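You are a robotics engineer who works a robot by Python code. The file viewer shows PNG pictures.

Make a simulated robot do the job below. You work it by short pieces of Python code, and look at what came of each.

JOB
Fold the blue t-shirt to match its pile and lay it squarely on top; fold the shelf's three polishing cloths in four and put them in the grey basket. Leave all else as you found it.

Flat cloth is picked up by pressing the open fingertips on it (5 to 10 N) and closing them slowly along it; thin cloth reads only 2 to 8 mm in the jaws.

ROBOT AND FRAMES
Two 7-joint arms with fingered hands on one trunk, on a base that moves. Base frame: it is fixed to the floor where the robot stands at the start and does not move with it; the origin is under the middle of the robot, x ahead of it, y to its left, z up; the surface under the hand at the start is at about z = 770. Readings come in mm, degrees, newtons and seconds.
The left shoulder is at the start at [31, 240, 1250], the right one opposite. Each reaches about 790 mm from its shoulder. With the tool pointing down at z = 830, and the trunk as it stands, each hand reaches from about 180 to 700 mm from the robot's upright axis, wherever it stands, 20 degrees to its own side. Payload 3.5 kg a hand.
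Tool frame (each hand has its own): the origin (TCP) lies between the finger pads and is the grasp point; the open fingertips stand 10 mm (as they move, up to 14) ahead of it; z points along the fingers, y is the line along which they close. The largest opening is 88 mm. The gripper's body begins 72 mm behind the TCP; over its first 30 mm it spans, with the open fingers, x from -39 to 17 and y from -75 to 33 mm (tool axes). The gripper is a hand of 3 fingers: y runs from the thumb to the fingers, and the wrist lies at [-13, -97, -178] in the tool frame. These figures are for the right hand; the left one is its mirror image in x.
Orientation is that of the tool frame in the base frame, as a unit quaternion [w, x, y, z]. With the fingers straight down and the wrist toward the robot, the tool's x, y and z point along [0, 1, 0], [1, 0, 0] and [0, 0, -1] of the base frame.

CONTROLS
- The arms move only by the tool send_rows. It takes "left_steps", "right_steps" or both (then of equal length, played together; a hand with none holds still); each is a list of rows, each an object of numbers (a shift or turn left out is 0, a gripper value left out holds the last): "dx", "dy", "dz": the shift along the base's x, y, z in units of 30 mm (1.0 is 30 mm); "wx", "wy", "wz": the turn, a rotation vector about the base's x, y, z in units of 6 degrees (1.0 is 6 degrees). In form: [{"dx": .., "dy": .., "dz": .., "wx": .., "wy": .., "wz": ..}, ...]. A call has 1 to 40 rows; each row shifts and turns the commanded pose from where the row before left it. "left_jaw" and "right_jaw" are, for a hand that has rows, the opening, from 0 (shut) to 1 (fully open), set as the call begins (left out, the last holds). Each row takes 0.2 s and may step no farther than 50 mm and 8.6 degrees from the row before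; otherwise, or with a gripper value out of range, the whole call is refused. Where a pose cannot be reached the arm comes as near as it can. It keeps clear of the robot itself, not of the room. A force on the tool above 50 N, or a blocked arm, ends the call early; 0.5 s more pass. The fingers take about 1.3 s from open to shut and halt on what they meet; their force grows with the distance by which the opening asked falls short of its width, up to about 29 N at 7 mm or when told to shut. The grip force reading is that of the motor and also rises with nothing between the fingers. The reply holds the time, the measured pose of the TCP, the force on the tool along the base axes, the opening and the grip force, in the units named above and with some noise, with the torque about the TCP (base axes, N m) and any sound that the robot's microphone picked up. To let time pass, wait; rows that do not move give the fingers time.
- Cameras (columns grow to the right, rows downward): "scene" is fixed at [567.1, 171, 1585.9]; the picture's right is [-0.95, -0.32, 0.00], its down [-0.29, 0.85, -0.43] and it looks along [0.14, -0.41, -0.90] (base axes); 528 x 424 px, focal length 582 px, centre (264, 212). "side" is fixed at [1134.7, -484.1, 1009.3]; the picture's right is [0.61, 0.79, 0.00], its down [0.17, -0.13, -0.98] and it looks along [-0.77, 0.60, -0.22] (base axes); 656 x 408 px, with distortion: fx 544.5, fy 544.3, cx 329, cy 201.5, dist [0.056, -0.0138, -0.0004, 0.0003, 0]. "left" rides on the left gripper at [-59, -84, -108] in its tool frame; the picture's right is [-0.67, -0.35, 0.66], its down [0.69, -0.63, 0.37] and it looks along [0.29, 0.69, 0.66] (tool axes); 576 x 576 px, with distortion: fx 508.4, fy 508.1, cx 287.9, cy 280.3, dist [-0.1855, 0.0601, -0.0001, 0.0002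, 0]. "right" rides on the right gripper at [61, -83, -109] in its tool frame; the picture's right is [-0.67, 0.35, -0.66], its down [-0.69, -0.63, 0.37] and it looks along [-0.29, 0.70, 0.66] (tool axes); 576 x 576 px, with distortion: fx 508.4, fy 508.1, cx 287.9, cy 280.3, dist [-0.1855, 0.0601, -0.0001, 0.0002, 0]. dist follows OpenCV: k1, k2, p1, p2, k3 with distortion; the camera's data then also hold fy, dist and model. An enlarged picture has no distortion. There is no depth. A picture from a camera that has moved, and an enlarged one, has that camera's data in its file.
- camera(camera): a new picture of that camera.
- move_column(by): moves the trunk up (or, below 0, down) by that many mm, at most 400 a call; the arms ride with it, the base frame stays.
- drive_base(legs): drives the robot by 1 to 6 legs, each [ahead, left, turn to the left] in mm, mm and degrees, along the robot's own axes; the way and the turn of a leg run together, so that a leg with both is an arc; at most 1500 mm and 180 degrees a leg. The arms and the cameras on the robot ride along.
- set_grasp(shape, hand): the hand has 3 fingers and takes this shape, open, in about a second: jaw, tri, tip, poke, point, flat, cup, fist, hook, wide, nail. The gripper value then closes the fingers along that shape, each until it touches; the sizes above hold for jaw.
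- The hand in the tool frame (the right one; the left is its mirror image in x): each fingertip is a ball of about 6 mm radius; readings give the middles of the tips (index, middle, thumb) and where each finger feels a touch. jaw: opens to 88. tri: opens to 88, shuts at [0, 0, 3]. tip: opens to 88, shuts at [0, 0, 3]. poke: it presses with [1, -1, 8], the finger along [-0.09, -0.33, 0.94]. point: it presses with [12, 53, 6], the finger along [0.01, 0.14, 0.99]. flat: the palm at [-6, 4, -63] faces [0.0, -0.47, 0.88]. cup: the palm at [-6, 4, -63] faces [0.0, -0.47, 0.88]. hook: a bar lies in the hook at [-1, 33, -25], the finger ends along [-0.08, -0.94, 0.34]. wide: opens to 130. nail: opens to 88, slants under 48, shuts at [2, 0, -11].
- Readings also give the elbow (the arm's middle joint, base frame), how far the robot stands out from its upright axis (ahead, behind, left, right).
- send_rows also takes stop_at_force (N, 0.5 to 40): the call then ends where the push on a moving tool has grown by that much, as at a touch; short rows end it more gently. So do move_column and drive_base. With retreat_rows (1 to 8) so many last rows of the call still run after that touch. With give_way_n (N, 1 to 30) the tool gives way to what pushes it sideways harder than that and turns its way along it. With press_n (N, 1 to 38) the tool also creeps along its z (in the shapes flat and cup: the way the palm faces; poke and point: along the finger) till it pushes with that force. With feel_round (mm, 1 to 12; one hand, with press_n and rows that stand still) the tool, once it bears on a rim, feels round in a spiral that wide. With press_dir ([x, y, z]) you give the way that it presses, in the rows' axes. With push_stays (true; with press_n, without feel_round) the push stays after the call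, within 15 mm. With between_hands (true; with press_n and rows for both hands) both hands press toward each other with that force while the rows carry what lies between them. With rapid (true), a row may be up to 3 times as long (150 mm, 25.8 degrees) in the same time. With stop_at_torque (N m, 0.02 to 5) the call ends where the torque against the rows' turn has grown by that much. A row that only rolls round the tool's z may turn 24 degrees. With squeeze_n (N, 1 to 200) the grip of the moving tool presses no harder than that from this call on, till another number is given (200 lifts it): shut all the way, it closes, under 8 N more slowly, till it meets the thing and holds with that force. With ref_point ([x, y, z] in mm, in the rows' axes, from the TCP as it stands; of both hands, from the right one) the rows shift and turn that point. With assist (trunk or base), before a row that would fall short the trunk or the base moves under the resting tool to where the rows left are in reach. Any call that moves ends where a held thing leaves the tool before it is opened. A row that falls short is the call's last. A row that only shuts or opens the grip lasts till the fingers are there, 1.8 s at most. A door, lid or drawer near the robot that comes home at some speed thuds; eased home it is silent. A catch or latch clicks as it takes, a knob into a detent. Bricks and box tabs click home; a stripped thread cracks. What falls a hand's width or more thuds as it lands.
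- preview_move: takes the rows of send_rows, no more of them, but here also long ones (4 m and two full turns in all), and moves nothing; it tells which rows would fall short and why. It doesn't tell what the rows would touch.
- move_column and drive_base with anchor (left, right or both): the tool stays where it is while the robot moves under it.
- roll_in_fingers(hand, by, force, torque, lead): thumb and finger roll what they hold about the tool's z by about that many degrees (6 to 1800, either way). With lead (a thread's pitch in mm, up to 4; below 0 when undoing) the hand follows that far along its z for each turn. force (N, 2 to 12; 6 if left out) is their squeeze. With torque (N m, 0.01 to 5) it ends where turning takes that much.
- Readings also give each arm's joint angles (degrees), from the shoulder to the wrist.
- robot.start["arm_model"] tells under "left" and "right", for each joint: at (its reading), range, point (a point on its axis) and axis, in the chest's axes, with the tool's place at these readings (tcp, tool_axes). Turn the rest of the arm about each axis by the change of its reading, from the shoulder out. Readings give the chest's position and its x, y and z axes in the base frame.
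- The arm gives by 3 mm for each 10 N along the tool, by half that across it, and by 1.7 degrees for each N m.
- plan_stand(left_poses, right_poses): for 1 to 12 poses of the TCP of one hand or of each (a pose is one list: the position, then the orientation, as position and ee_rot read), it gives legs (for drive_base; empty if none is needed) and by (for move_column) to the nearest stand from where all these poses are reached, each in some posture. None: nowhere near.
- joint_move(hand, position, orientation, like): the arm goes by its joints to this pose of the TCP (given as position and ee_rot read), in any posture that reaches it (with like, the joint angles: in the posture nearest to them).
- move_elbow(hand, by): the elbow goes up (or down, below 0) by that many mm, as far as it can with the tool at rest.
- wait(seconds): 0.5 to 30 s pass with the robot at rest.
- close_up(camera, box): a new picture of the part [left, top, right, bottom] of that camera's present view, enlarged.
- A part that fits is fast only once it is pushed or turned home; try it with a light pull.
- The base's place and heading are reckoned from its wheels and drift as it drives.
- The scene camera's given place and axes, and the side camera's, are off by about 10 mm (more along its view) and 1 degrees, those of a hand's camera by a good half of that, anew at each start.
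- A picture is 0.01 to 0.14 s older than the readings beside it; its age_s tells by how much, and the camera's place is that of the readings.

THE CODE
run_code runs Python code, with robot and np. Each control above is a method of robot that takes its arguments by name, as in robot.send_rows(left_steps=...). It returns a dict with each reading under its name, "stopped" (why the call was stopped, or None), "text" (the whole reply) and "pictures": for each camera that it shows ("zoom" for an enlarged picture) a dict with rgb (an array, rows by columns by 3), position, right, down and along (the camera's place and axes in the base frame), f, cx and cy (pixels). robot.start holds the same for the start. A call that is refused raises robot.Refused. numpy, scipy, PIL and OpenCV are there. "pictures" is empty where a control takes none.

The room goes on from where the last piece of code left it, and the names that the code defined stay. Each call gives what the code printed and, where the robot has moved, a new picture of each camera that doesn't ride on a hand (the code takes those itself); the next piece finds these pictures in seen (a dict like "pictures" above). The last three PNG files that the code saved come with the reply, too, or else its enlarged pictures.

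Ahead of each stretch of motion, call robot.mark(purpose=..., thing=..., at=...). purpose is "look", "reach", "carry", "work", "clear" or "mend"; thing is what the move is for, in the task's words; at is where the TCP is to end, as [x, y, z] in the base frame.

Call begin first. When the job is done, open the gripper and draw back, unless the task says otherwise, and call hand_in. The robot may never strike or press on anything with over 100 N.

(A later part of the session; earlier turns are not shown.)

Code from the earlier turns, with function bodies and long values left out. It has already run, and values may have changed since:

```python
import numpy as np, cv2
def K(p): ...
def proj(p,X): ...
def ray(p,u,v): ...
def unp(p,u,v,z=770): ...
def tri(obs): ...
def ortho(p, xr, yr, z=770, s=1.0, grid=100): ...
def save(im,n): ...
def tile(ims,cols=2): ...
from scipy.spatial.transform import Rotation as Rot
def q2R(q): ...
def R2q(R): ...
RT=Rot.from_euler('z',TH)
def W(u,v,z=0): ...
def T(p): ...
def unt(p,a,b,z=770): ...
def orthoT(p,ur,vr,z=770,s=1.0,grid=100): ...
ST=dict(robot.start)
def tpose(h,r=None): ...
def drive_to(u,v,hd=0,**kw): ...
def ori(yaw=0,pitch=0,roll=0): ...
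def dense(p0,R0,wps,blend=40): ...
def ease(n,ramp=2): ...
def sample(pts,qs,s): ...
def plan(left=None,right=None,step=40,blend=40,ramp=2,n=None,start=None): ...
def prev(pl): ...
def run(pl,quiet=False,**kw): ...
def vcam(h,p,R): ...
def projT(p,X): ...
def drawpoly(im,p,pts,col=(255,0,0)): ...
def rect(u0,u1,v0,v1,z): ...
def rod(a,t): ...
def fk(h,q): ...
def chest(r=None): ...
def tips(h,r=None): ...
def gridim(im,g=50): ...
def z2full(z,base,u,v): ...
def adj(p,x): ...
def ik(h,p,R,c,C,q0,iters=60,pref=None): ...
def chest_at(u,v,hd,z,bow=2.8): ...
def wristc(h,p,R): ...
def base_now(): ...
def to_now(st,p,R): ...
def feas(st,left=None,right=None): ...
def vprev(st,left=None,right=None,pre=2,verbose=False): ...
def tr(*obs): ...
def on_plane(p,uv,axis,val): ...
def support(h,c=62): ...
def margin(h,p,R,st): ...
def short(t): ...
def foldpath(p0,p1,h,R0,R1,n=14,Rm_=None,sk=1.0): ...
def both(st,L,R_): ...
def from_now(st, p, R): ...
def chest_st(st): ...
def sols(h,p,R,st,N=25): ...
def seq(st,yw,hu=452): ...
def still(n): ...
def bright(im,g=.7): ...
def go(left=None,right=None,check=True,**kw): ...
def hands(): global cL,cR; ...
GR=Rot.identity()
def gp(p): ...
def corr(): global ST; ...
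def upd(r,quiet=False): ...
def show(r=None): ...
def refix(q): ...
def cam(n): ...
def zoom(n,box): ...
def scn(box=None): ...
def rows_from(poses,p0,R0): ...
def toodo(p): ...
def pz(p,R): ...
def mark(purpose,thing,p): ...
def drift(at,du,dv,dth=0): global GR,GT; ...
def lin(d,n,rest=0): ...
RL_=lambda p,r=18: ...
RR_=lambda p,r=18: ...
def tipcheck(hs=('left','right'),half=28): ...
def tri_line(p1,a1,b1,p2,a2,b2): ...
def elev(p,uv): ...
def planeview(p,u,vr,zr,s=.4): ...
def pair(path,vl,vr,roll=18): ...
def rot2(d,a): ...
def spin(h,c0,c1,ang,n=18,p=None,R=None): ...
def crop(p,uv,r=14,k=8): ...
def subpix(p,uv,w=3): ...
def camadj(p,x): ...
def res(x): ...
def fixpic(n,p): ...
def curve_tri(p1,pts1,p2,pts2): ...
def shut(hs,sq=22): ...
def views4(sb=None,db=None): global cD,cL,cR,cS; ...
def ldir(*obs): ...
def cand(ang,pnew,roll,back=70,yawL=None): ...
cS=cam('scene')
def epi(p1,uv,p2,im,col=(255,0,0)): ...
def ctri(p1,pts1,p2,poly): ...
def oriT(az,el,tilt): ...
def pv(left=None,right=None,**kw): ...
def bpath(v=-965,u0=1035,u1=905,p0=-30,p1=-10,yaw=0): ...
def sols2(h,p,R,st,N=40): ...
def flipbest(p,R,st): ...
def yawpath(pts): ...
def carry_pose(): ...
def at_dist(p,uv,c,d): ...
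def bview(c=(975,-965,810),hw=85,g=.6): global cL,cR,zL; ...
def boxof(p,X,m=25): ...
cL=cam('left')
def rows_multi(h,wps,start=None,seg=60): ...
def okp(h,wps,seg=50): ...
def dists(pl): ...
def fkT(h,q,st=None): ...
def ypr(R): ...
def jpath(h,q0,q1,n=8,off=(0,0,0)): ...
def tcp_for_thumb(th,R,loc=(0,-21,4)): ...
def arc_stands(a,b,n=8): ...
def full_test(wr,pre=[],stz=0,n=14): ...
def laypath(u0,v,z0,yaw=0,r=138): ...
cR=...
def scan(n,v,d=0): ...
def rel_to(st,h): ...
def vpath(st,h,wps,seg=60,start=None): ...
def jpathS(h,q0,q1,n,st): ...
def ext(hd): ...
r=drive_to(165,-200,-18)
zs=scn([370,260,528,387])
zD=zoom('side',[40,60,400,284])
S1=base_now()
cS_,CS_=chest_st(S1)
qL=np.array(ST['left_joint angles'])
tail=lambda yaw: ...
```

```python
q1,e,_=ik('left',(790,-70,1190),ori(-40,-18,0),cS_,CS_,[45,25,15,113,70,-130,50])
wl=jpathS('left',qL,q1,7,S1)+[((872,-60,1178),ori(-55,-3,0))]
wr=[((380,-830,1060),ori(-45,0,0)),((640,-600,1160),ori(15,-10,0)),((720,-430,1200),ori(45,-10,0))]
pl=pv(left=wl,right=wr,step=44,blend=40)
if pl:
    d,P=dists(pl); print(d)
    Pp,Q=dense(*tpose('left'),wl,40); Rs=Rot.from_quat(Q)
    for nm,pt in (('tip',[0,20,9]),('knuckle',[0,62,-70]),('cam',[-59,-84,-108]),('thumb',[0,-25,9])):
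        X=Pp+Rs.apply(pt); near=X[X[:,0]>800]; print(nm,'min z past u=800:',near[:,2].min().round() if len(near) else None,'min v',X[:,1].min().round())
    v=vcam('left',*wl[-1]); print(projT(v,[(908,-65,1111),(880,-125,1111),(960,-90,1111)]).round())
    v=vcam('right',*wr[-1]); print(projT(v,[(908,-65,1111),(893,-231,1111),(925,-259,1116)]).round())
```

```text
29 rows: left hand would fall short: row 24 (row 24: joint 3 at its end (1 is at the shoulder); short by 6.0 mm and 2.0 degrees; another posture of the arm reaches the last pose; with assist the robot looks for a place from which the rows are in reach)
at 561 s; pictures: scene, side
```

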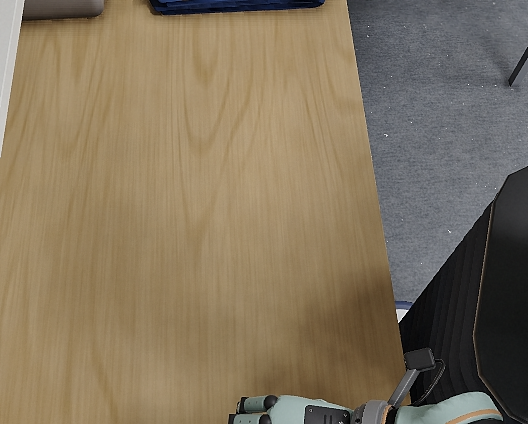

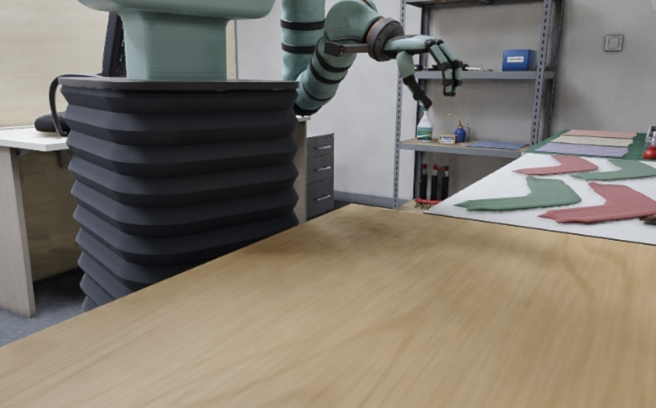

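```python
for pre,R0,q0 in [((760,-70,1210),ori(-45,-18,0),[45,50,0,113,80,-105,45]),((790,-60,1200),ori(-50,-12,0),[45,50,0,113,80,-105,45])]:
    q1,e,_=ik('left',pre,R0,cS_,CS_,q0); print(q1.round(),e)
    for s in np.linspace(0,1,9):
        p,R,pts=fkT('left',qL+(q1-qL)*s,S1)
        X=p+R.apply([[0,20,9],[0,62,-70],[-59,-84,-108],[0,-25,9]])
        print('  ',round(s,2),p.round(),'max u',X[:,0].max().round(),'cam',X[2].round(),'elb',pts[3].round())
print(okp('right',wr,seg=40))
```

```text
[  37.   53.    8.  113.   98. -103.   38.] 0.013604306577679028
   0.0 [603. -98. 980.] max u 625.0 cam [ 471. -138. 1036.] elb [233.  99. 968.]
   0.12 [ 667. -104. 1065.] max u 686.0 cam [ 522. -139. 1070.] elb [278. 115. 966.]
   0.25 [ 688. -131. 1150.] max u 702.0 cam [ 545. -141. 1108.] elb [324. 129. 972.]
   0.38 [ 676. -168. 1208.] max u 685.0 cam [ 550. -138. 1134.] elb [369. 141. 985.]
   0.5 [ 657. -200. 1226.] max u 662.0 cam [ 555. -123. 1149.] elb [ 411.  151. 1005.]
   0.62 [ 652. -211. 1213.] max u 656.0 cam [ 567.  -98. 1165.] elb [ 449.  160. 1030.]
   0.75 [ 673. -193. 1192.] max u 676.0 cam [ 587.  -71. 1194.] elb [ 483.  167. 1061.]
   0.88 [ 714. -144. 1187.] max u 723.0 cam [ 611.  -49. 1236.] elb [ 511.  174. 1097.]
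   1.0 [ 760.  -70. 1210.] max u 786.0 cam [ 638.  -32. 1287.] elb [ 531.  180. 1135.]
[  42.   54.    4.  101.  105. -106.   29.] 0.11661183208850438
   0.0 [603. -98. 980.] max u 625.0 cam [ 471. -138. 1036.] elb [233.  99. 968.]
   0.12 [ 670. -111. 1056.] max u 689.0 cam [ 525. -143. 1062.] elb [282. 115. 966.]
   0.25 [ 698. -142. 1133.] max u 712.0 cam [ 554. -148. 1093.] elb [332. 127. 972.]
   0.38 [ 695. -181. 1185.] max u 704.0 cam [ 568. -146. 1116.] elb [380. 138. 987.]
   0.5 [ 684. -211. 1202.] max u 689.0 cam [ 580. -131. 1131.] elb [ 425.  146. 1009.]
   0.62 [ 686. -218. 1191.] max u 690.0 cam [ 600. -104. 1150.] elb [ 466.  153. 1038.]
   0.75 [ 709. -194. 1175.] max u 712.0 cam [ 625.  -72. 1183.] elb [ 501.  159. 1073.]
   0.88 [ 749. -140. 1174.] max u 757.0 cam [ 651.  -43. 1231.] elb [ 528.  165. 1112.]
   1.0 [ 790.  -60. 1200.] max u 820.0 cam [ 677.  -18. 1288.] elb [ 547.  171. 1155.]
(True, 'every row is in reach')
at 561 s; pictures: scene, side
```

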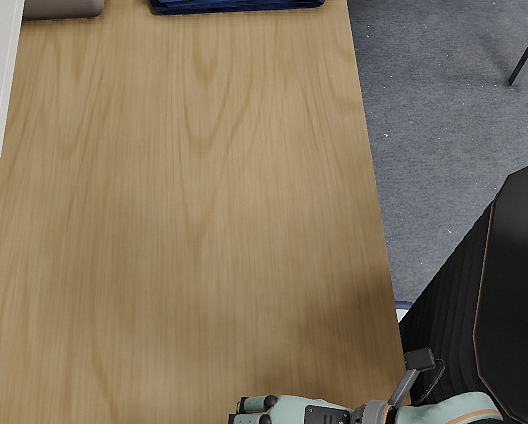

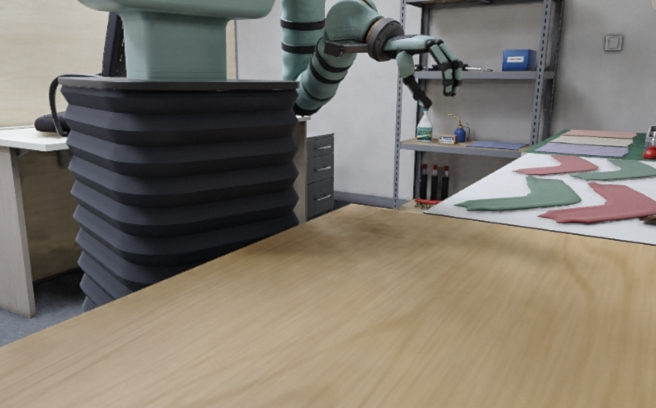

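```python
def odoq(R):
    x,y,z,w=(GR.inv()*RT*R).as_quat(); q=np.array([w,x,y,z]); return [float(a) for a in q*np.sign(q[np.argmax(np.abs(q))])]
p,R=tpose('left'); print(np.round(toodo(p),1),np.round(odoq(R),3))
assert np.allclose(toodo(p),[540.9,144.9,978.9],atol=1) and np.allclose(odoq(R),[0.146,0.585,0.774,0.193],atol=.01)
pre,R0=(770,-68,1210),ori(-46,-16,0)
q1,e,_=ik('left',pre,R0,cS_,CS_,[40,53,6,110,100,-104,35]); print(q1.round(),e)
mark('reach','yellow polishing cloth',(914,-92,1119))
r=upd(robot.joint_move(hand='left',position=[float(x) for x in toodo(pre)],orientation=odoq(R0),like=[float(x) for x in q1]))
views4()
```

```text
[540.9 144.9 978.9] [0.146 0.585 0.774 0.193]
[  39.   54.    7.  109.  100. -104.   36.] 0.13970550955660563
t 564.4 stopped: None
  left p [ 770.1  -67.3 1210.3] ypr [-45.8 -15.8  -0.2] F [-1.6 -1.4 -1. ] w 26.0 gf 0.1 elb [ 516.  237. 1221.] q [39, 74, -8, 110, 103, -78, 32]
  right p [  49.9 -876.8  960.6] ypr [-89.7  21.2   0.2] F [-1.5 -0.5 -0.1] w 28.4 gf 0.0 elb [  36. -677. 1393.] q [30, 124, -106, 94, 155, -18, 11]
  base [ 199. -198.] -19.0 chest [ 183. -191. 1256.] trav [-330.0, 124.0]
  >> stops so far: 1
at 564 s; pictures: scene, side, h.png
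```

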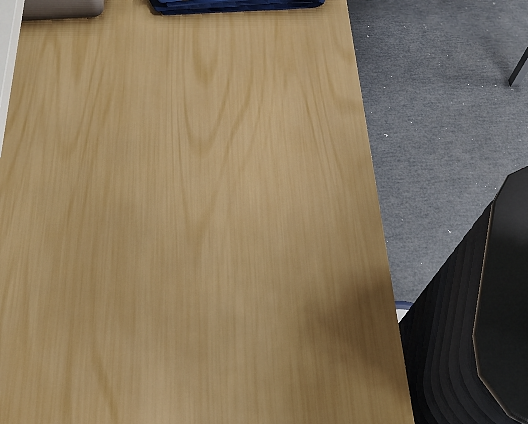

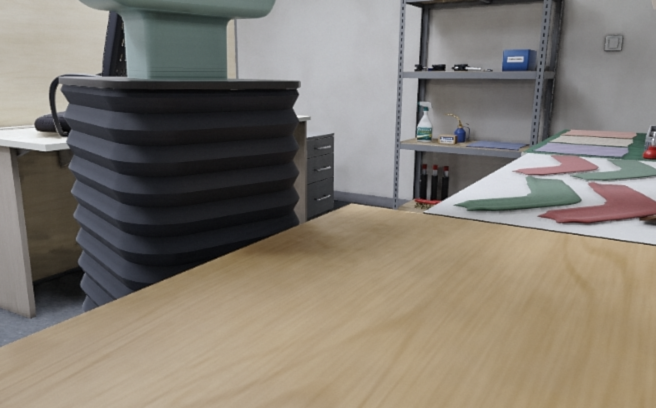

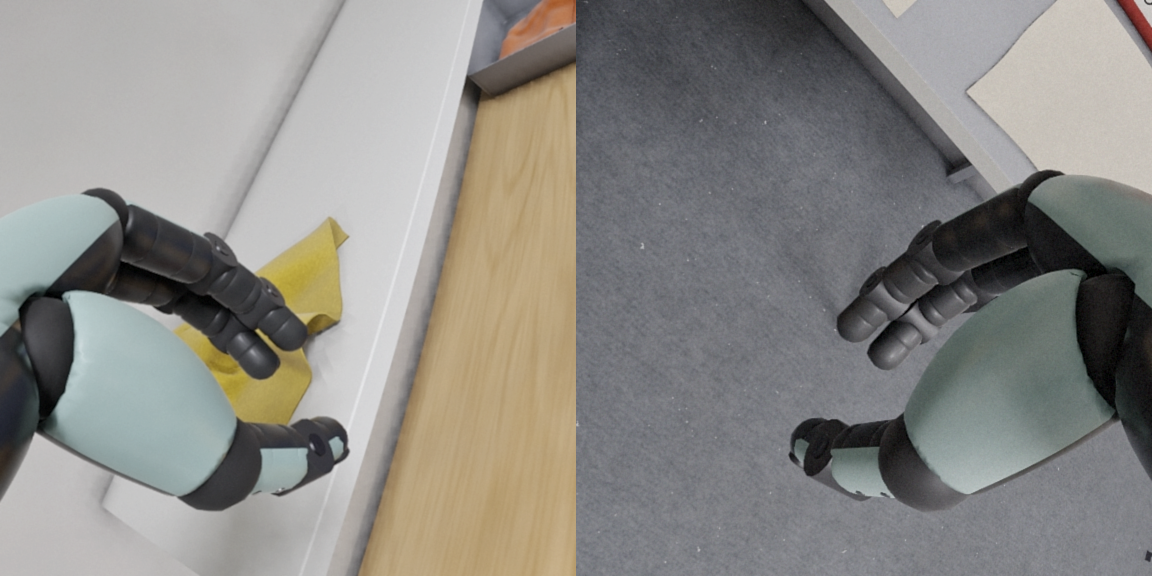

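```python
yL1=cL
print('B',on_plane(cL,(349,236),2,1112).round(),'F',on_plane(cL,(331,217),2,1117).round(),'edge',on_plane(cL,(311,372),2,1111).round(),on_plane(cL,(291,421),2,1111).round(),'shelf edge',on_plane(cL,(380,330),2,1109).round(),on_plane(cL,(330,500),2,1109).round())
for hv in [((895,-55,1165),ori(-55,0,0)),((905,-70,1160),ori(-60,0,0)),((880,-50,1170),ori(-55,0,0))]:
    v=vcam('left',*hv); print(hv[0],projT(v,[(903,-68,1111),(880,-125,1111),(960,-90,1111),(912,-92,1111)]).round().tolist())
wl=[((850,-60,1195),ori(-54,-6,0)),((900,-65,1162),ori(-58,0,0))]
pl=pv(left=wl,right=wr,step=44,blend=40)
print(okp('left',wl+[((912,-92,1140),ori(-62,0,0)),((912,-92,1116),None),((880,-50,1200),None),((800,40,1230),ori(-45,-10,0))],seg=20))
```

```text
B [ 910. -224. 1112.] F [ 934. -245. 1117.] edge [ 899. -117. 1111.] [ 900.  -84. 1111.] shelf edge [ 853. -145. 1109.] [ 849.  -47. 1109.]
(895, -55, 1165) [[374.0, 375.0], [427.0, 230.0], [271.0, 339.0], [357.0, 320.0]]
(905, -70, 1160) [[389.0, 410.0], [434.0, 250.0], [273.0, 377.0], [366.0, 351.0]]
(880, -50, 1170) [[350.0, 369.0], [401.0, 234.0], [257.0, 336.0], [336.0, 318.0]]
23 rows: every row is in reach
(True, 'every row is in reach')
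at 564 s; pictures: scene, side
```

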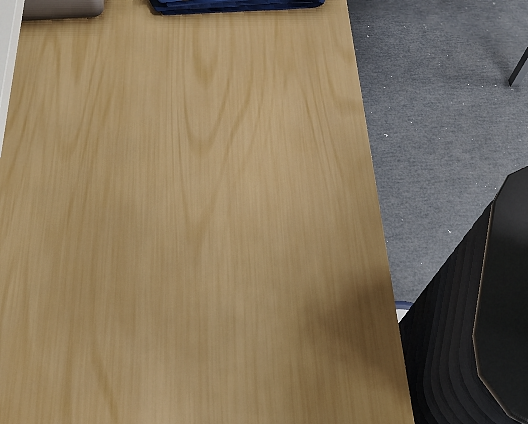

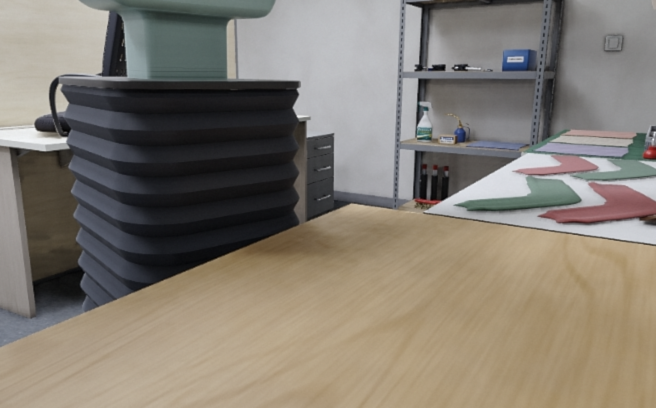

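```python
if pl:
    mark('reach','yellow polishing cloth',(914,-92,1119)); run(pl,left_jaw=.27,right_jaw=.32); views4(); yL2,yR2=cL,cR
```

```text
t 570.6 stopped: None
  left p [ 900.   -65.5 1161.3] ypr [-58.3  -0.4   0. ] F [-1.6 -0.4 -1.5] w 26.0 gf 0.1 elb [ 600.  111. 1240.] q [68, 54, -25, 56, 111, -98, -2]
  right p [ 718.6 -430.6 1199.8] ypr [ 45.3 -10.   -0.1] F [-2.8  1.8 -0.3] w 28.4 gf 0.1 elb [ 393. -628. 1242.] q [76, 40, -39, 79, 113, -84, 8]
  base [ 199. -198.] -19.0 chest [ 186. -190. 1256.] trav [-330.0, 124.0]
  >> stops so far: 1
at 571 s; pictures: scene, side, h.png
```

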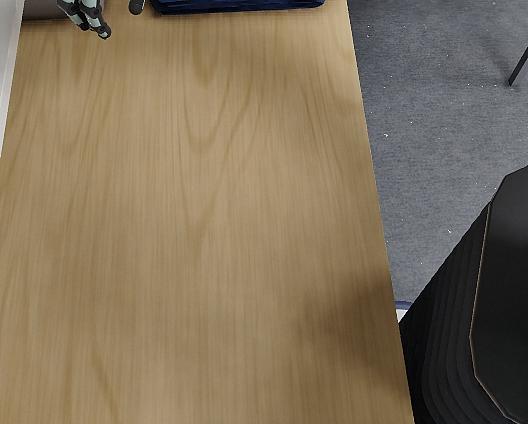

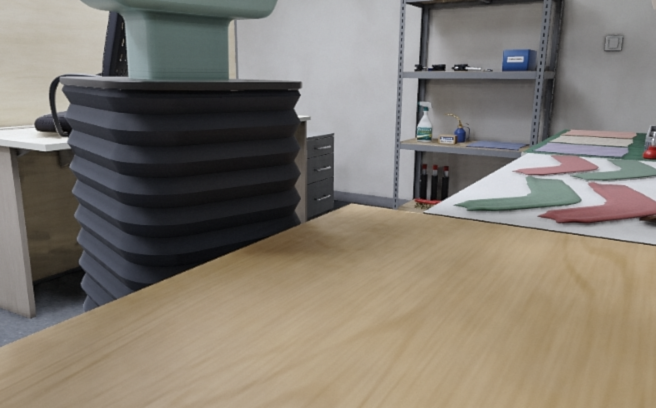

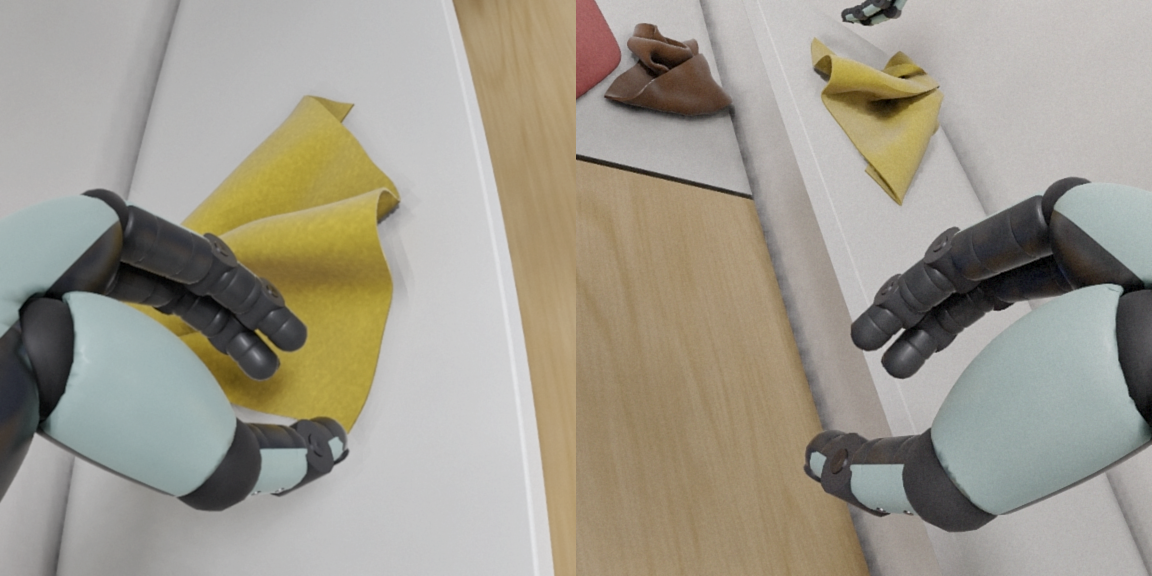

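```python
ims=[]
for h,c in (('left',cL),('right',cR)):
    p,R=tpose(h); print(h,R.inv().apply(T(c['position'])-p).round(1),R.inv().apply(T(c['along'])).round(3),c['f'],c['cx'],c['cy'])
    im=bright(c['rgb'],.7).copy()
    for X,q in zip(tips(h),projT(c,tips(h))):
        cv2.circle(im,(int(q[0]),int(q[1])),int(6*c['f']/np.linalg.norm(X-T(c['position']))),(255,0,0),1)
    for X,q in zip(tips('left'),projT(c,tips('left'))):
        if h=='right': cv2.circle(im,(int(q[0]),int(q[1])),int(6*c['f']/np.linalg.norm(X-T(c['position']))),(255,0,0),1)
    ims.append(im)
save(tile(ims),'a.png')
zL=zoom('left',[180,180,460,460]); zR=zoom('right',[200,0,420,220]); save(tile([gridim(zL['rgb']),gridim(zR['rgb'])]),'b.png')
```

```text
left [ -60.5  -81.1 -109.3] [0.283 0.689 0.667] 508.4 287.9 280.3
right [  59.7  -76.  -102.3] [-0.283  0.692  0.664] 508.4 287.9 280.3
at 571 s; pictures: a.png, b.png
```

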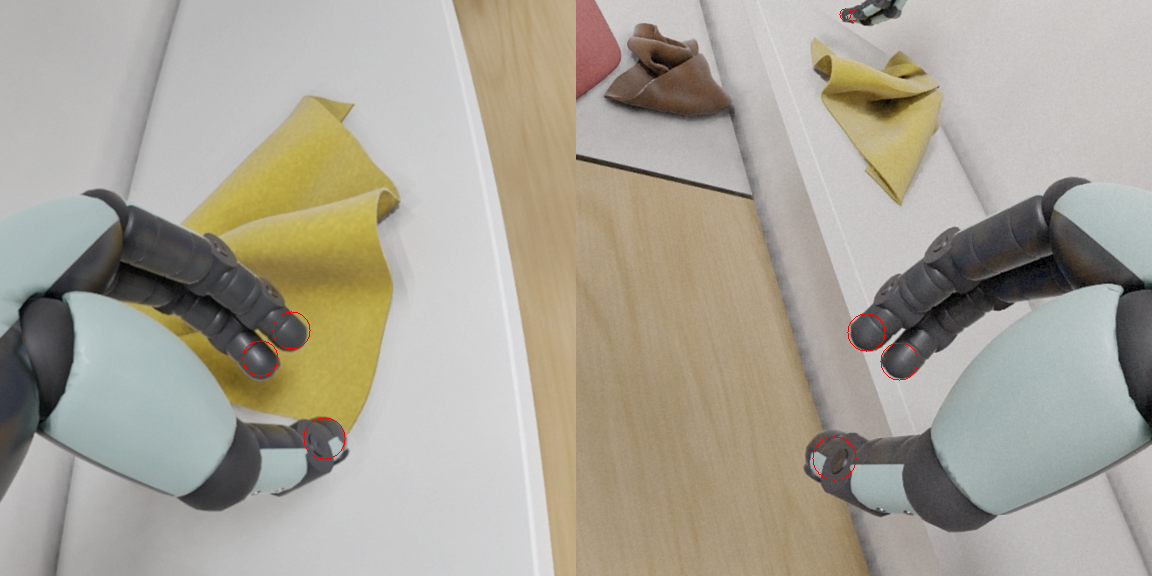

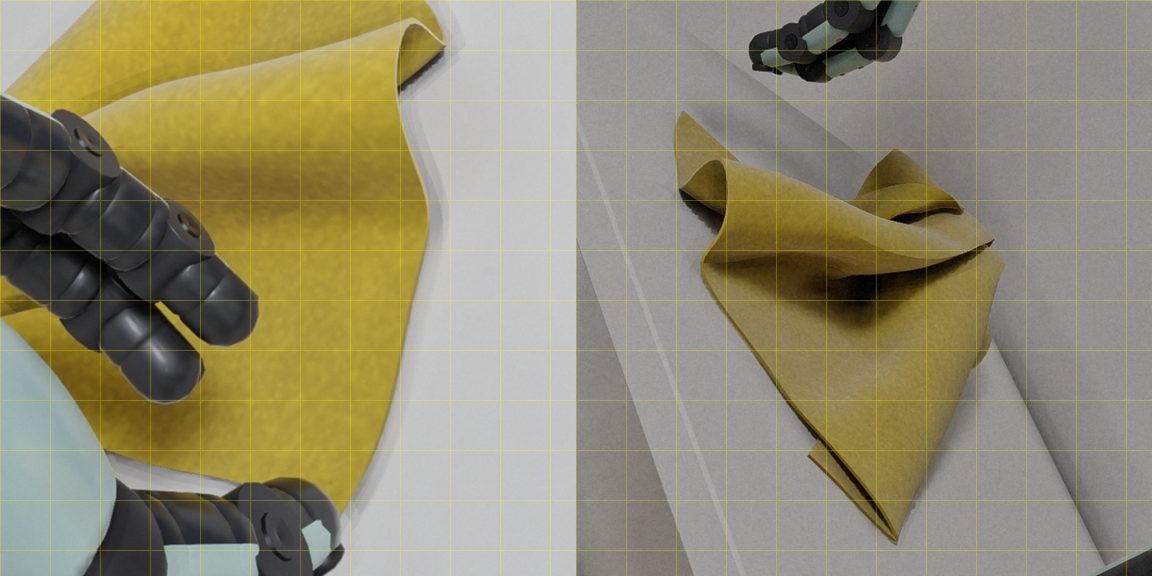

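```python
print('B',tr((cL,354,104),(zR,232,456)),'F',tr((cL,306,96),(zR,320,541)),'arch top',tr((zL,412,20),(zR,143,160)),'arch foot',tr((zL,428,215),(zR,103,188)), 'foot2',tr((zL,443,45),(zR,126,262)))
for z in (1110,1113):
    print(z,'A by right',on_plane(zR,(107,110),2,z).round(1))
    print('  AB edge',[on_plane(zL,uv,2,z).round(1)[:2].tolist() for uv in [(345,510),(375,450),(400,360),(420,270),(428,215)]])
    print('  AD edge',[on_plane(zL,uv,2,z).round(1)[:2].tolist() for uv in [(235,482),(170,467),(108,450)]])
print(ctri(zL,[(345,510),(375,450),(400,360)],zR,[(107,110),(101,130),(100,155),(103,188)]))
o=orthoT(cL,(860,1000),(-160,-20),1112,0.25,20); save(o,'a.png')
```

```text
B (array([ 913.4, -226.2, 1110.9]), array([1.1, 1.1])) F (array([ 946.8, -253.2, 1111.8]), array([1.5, 1.5])) arch top (array([ 879.6, -137.8, 1141. ]), array([0.3, 0.3])) arch foot (array([ 894.3, -114.5, 1113.2]), array([0.3, 0.3])) foot2 (array([ 889.6, -152.7, 1113.5]), array([0.9, 0.9]))
1110 A by right [ 923.5  -51.  1110. ]
  AB edge [[915.7, -60.5], [908.9, -70.9], [903.0, -87.4], [898.0, -104.8], [895.8, -116.1]]
  AD edge [[943.0, -67.9], [962.0, -72.7], [982.7, -78.6]]
1113 A by right [ 918.2  -57.8 1113. ]
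  AB edge [[913.6, -59.9], [907.0, -70.1], [901.2, -86.3], [896.3, -103.3], [894.1, -114.4]]
  AD edge [[940.4, -67.1], [959.1, -71.9], [979.4, -77.6]]
(345, 510) [ 918.8  -61.4 1106.4] 0.5 [101. 130.]
(375, 450) [ 909.9  -71.3 1111. ] 1.4 [101. 129.]
(400, 360) [ 899.7  -85.2 1117.1] 0.9 [101. 130.]
[[ 918.8  -61.4 1106.4]
 [ 909.9  -71.3 1111. ]
 [ 899.7  -85.2 1117.1]]
at 571 s; pictures: a.png
```

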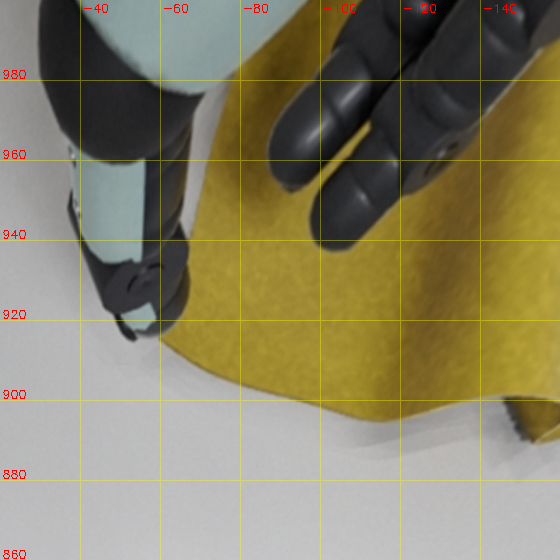

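```python
gA=np.array([917,-58])+30*np.array([np.cos(np.radians(-65)),np.sin(np.radians(-65))]); print(gA)
RA=ori(-63,0,0)
pl=pv(left=[((gA[0]-3,gA[1]+2,1142),RA),((gA[0],gA[1],1126),RA)],step=14,blend=10)
print(okp('left',[((gA[0],gA[1],1126),RA),((gA[0],gA[1],1112),RA)],seg=10))
if pl:
    mark('reach','yellow polishing cloth',(gA[0],gA[1],1120)); run(pl,quiet=True)
    r=upd(robot.send_rows(left_steps=lin([0,0,-2],1,4),press_n=6.5)); print(tips('left').round(1)); 
    cL=cam('left'); zR=zoom('right',[200,0,340,140]); save(tile([cL['rgb'],bright(zR['rgb'],.7)]),'h.png')
```

```text
[929.67854785 -85.18923361]
6 rows: every row is in reach
(True, 'every row is in reach')
t 574.4 stopped: None
  left p [ 928.7  -86.2 1119.4] ypr [-62.9  -0.1   0.3] F [-0.2 -1.8  4.5] w 18.2 gf 2.0 elb [ 614.   55. 1246.] q [74, 44, -26, 34, 107, -94, -20]
  right p [ 717.9 -431.1 1200.1] ypr [ 45.3 -10.   -0.1] F [-3.5  2.  -0.3] w 28.4 gf 0.1 elb [ 393. -628. 1243.] q [76, 40, -39, 79, 113, -84, 8]
  base [ 199. -198.] -19.0 chest [ 185. -191. 1256.] trav [-330.0, 124.0]
  >> stops so far: 1
[[ 930.   -98.9 1117.4]
 [ 944.1  -94.3 1117.6]
 [ 923.1  -77.4 1118.3]]
at 574 s; pictures: scene, side, h.png
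```

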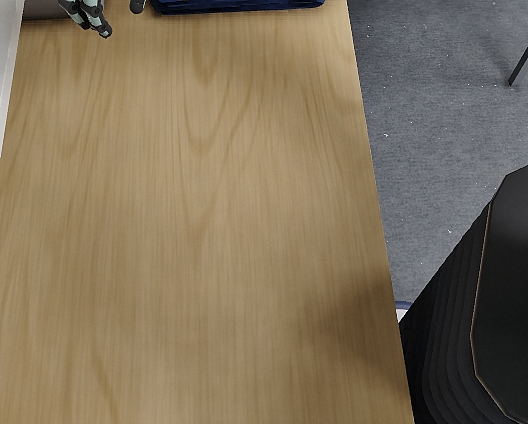

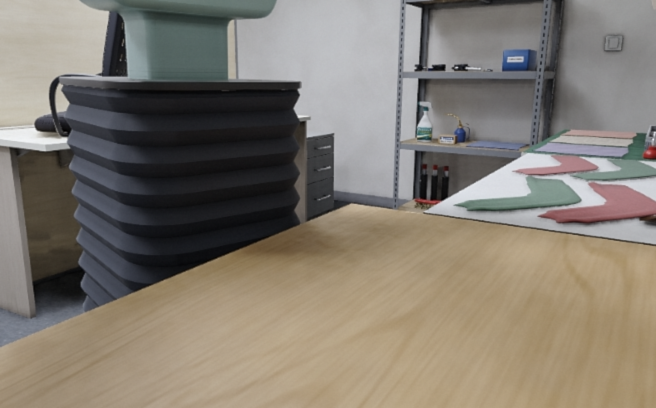

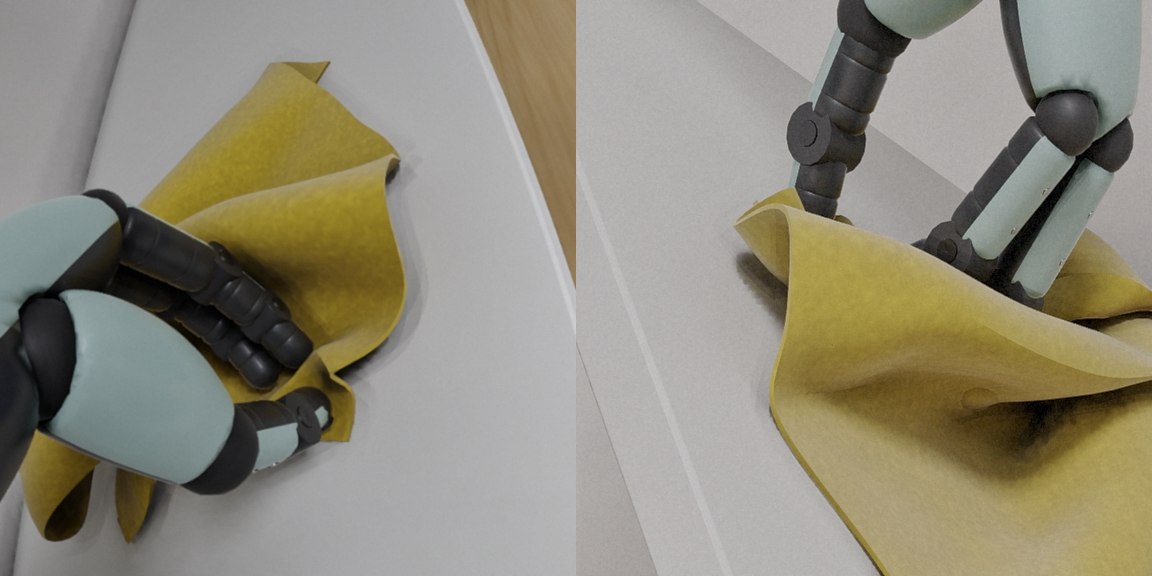

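```python
mark('work','yellow polishing cloth',tpose('left')[0])
r=upd(robot.send_rows(left_steps=still(6),left_jaw=0,press_n=5.5,squeeze_n=7.5),True)
print(ST['left_grip_width'],ST['left_finger_force'],ST['left_fingertips'],ST['left_wrist_force'])
r=upd(robot.send_rows(left_steps=still(1),left_jaw=0,squeeze_n=13)); print(ST['left_fingertips'])
cL=cam('left'); zL=zoom('left',[220,300,400,480]); save(tile([cL['rgb'],bright(zL['rgb'],.7)]),'h.png')
```

```text
10.6 7.9 [[-5.3, 7.3, 2.2], [9.0, 8.7, 2.0], [-1.2, -4.3, 0.1]] [1.8, -0.8, 5.4]
t 576.5 stopped: None
  left p [ 928.3  -87.4 1118.9] ypr [-62.9  -0.1   0.3] F [-0.7 -0.9  5.9] w 9.0 gf 12.8 elb [ 614.   54. 1245.] q [74, 44, -26, 34, 106, -94, -20]
  right p [ 717.7 -431.2 1200.5] ypr [ 45.3 -10.   -0.1] F [-3.1  2.2  0.8] w 28.4 gf 0.0 elb [ 393. -628. 1243.] q [76, 40, -39, 79, 113, -84, 8]
  base [ 199. -198.] -19.0 chest [ 185. -191. 1256.] trav [-330.0, 124.0]
  >> stops so far: 1
[[-3.6, 6.2, 1.5], [8.2, 7.8, 2.1], [-0.6, -4.6, 0.7]]
at 577 s; pictures: scene, side, h.png
```

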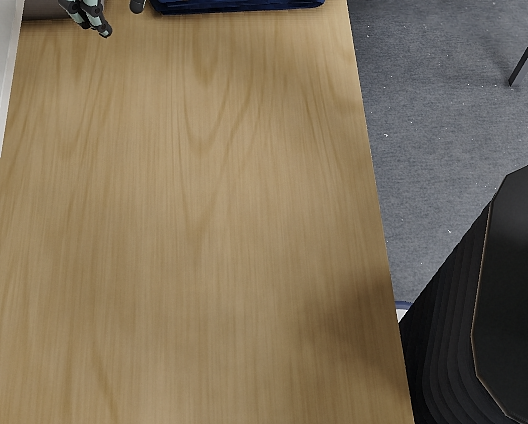

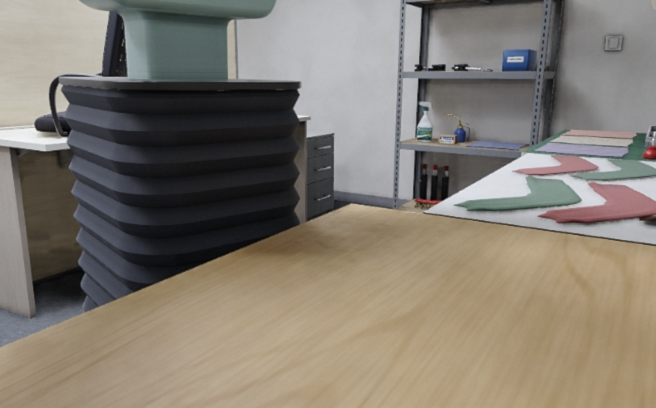

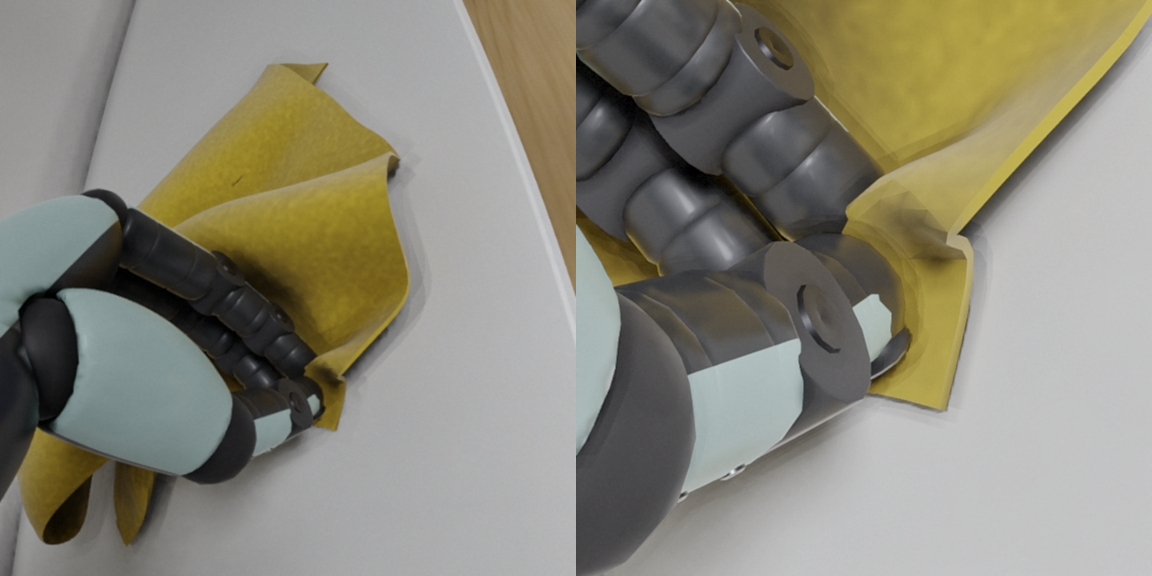

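```python
mark('work','yellow polishing cloth',(815,15,1205))
pl=pv(left=[((926,-84,1142),ori(-63,0,0))],step=8)
if pl:
    run(pl,quiet=True); print(ST['left_grip_width'],ST['left_finger_force'],ST['left_fingertips'])
    cL=cam('left'); h=cv2.cvtColor(cL['rgb'],cv2.COLOR_RGB2HSV); m=(h[...,0]>18)&(h[...,0]<34)&(h[...,1]>130)
    held=m[385:430,325:345].mean(); print('held',held)
    if held>.3:
        pl=pv(left=[((895,-55,1180),ori(-63,-3,0)),((850,-15,1200),ori(-63,-8,0))],step=16,blend=20)
        if pl: run(pl)
    views4()
```

```text
6 rows: every row is in reach
5.0 12.3 [[-5.5, 5.7, 2.2], [10.1, 6.8, 2.7], [0.1, -5.3, 1.1]]
held 0.9966666666666667
10 rows: every row is in reach
t 581.1 stopped: None
  left p [ 849.7  -15.8 1200.5] ypr [-63.2  -8.1  -0.3] F [-0.8 -0.9 -1.3] w 5.0 gf 13.4 elb [ 564.  181. 1229.] q [56, 65, -14, 72, 124, -100, -1]
  right p [ 719.  -429.7 1200.2] ypr [45.3 -9.9 -0.1] F [-1.6  2.1  1.4] w 28.4 gf 0.0 elb [ 393. -628. 1243.] q [76, 40, -39, 79, 113, -84, 8]
  base [ 199. -198.] -19.0 chest [ 186. -190. 1256.] trav [-331.0, 124.0]
  >> stops so far: 1
at 581 s; pictures: scene, side, h.png
```

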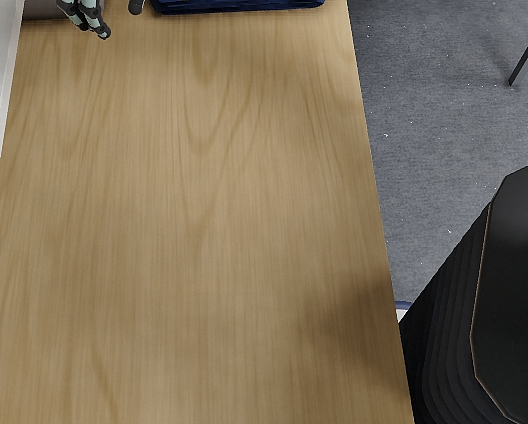

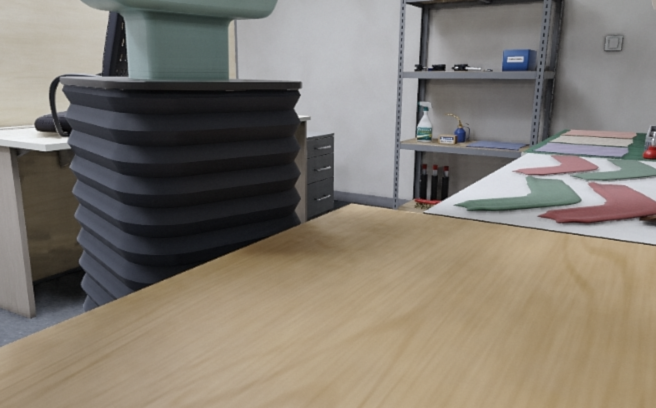

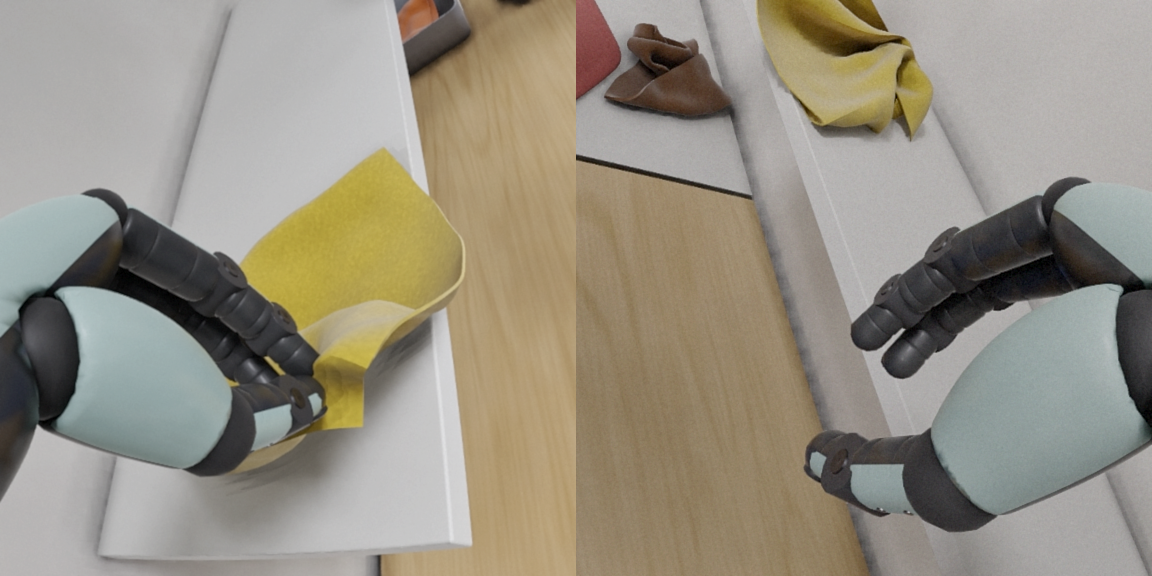

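```python
zL=zoom('left',[260,120,480,340]); zR=zoom('right',[170,0,370,200]); save(tile([gridim(zL['rgb']),gridim(bright(zR['rgb'],.7))]),'a.png')
print(tr((cL,385,148),(cR,817-576,126)))
```

```text
(array([ 865.1, -202.8, 1117.9]), array([1.3, 1.3]))
at 581 s; pictures: a.png
```

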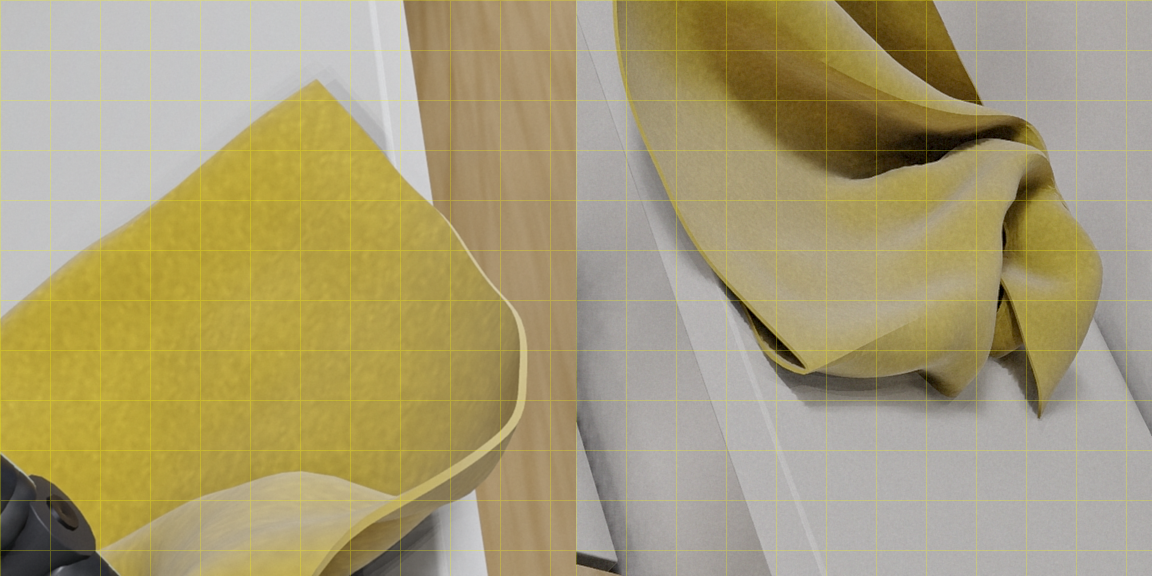

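```python
mark('work','yellow polishing cloth',(790,-25,1195))
pl=pv(left=[((790,-25,1195),ori(-60,-8,0))],step=12)
if pl:
    run(pl); print(ST['left_fingertips']); views4()
    zL=zoom('left',[230,100,480,350]); zR=zoom('right',[100,0,340,240]); save(tile([gridim(zL['rgb']),gridim(bright(zR['rgb'],.7))]),'a.png')
```

```text
8 rows: every row is in reach
t 583.0 stopped: None
  left p [ 790.1  -24.4 1195.1] ypr [-59.9  -8.2   0.1] F [-2.  -1.8 -1.4] w 5.0 gf 13.1 elb [ 527.  226. 1221.] q [43, 72, -9, 94, 122, -92, 10]
  right p [ 718.9 -429.7 1200.2] ypr [45.3 -9.9 -0.1] F [-1.7  2.3  0.5] w 28.4 gf 0.1 elb [ 393. -627. 1243.] q [76, 40, -39, 79, 113, -84, 8]
  base [ 199. -198.] -19.0 chest [ 186. -190. 1256.] trav [-331.0, 124.0]
  >> stops so far: 1
[[-5.5, 5.7, 2.2], [9.9, 6.8, 1.9], [0.1, -5.3, 1.1]]
at 583 s; pictures: scene, side, h.png, a.png
```

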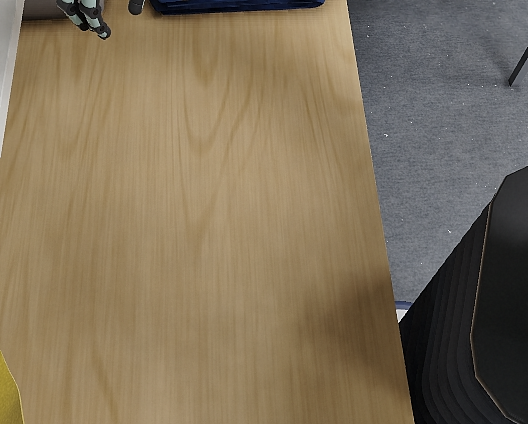

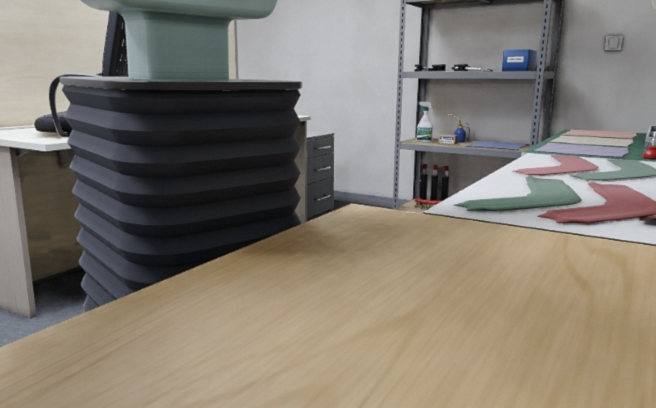

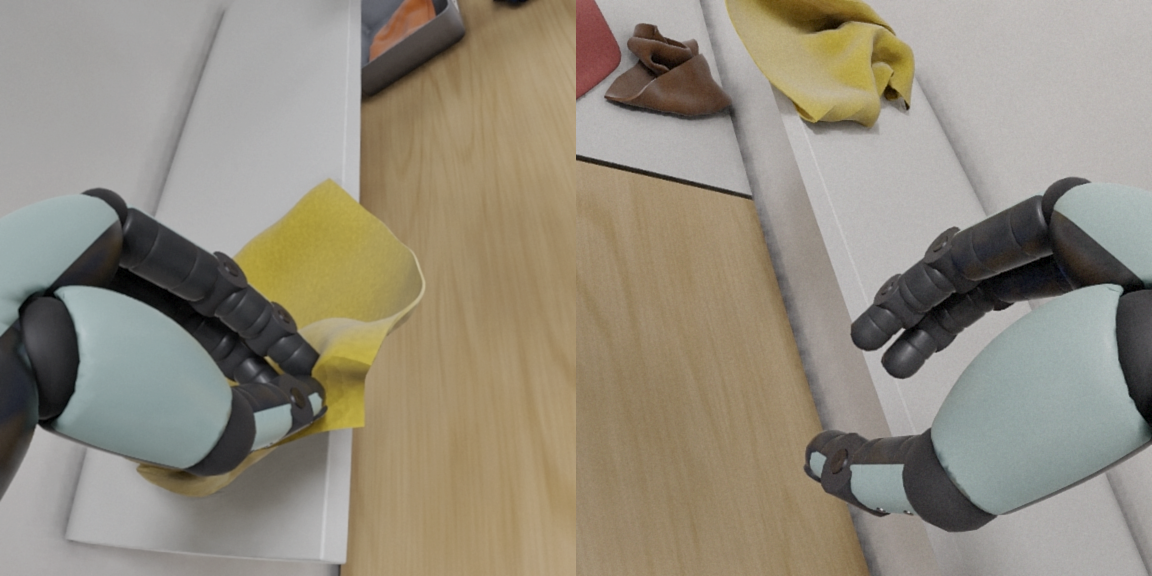

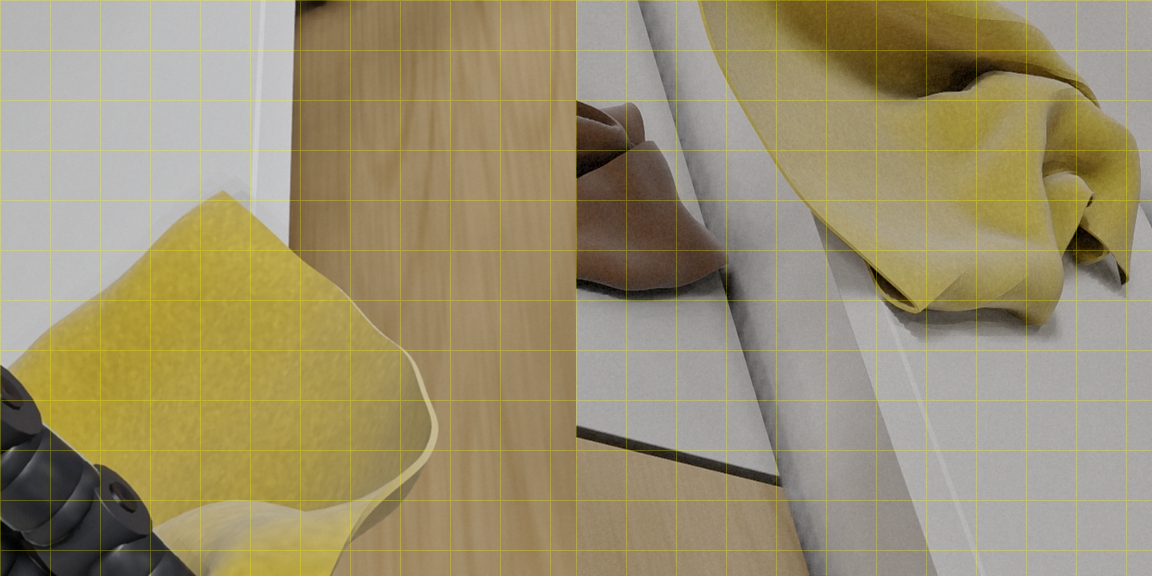

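```python
wl=[((772,-45,1270),ori(-55,-14,0)),((755,-70,1350),ori(-50,-22,0))]
mark('work','yellow polishing cloth',wl[-1][0])
pl=pv(left=wl,step=18)
if pl:
    run(pl); print(ST['left_fingertips']); views4()
    zR=zoom('right',[80,0,340,260]); save(tile([gridim(bright(cL['rgb'],.8)),gridim(bright(zR['rgb'],.7))]),'a.png')
```

```text
12 rows: every row is in reach
t 585.8 stopped: None
  left p [ 755.1  -70.3 1349.7] ypr [-49.9 -21.6  -0.2] F [-1.  -1.6 -1.3] w 4.9 gf 13.0 elb [ 530.  225. 1289.] q [59, 80, -10, 102, 119, -87, 33]
  right p [ 718.8 -429.7 1200.2] ypr [45.3 -9.9 -0.1] F [-1.7  2.3  0.3] w 28.4 gf 0.0 elb [ 393. -627. 1243.] q [76, 40, -39, 79, 113, -84, 8]
  base [ 199. -198.] -19.0 chest [ 185. -190. 1256.] trav [-331.0, 124.0]
  >> stops so far: 1
[[-5.5, 5.7, 2.2], [9.9, 6.8, 1.9], [-0.5, -5.4, 0.4]]
at 586 s; pictures: scene, side, h.png, a.png
```

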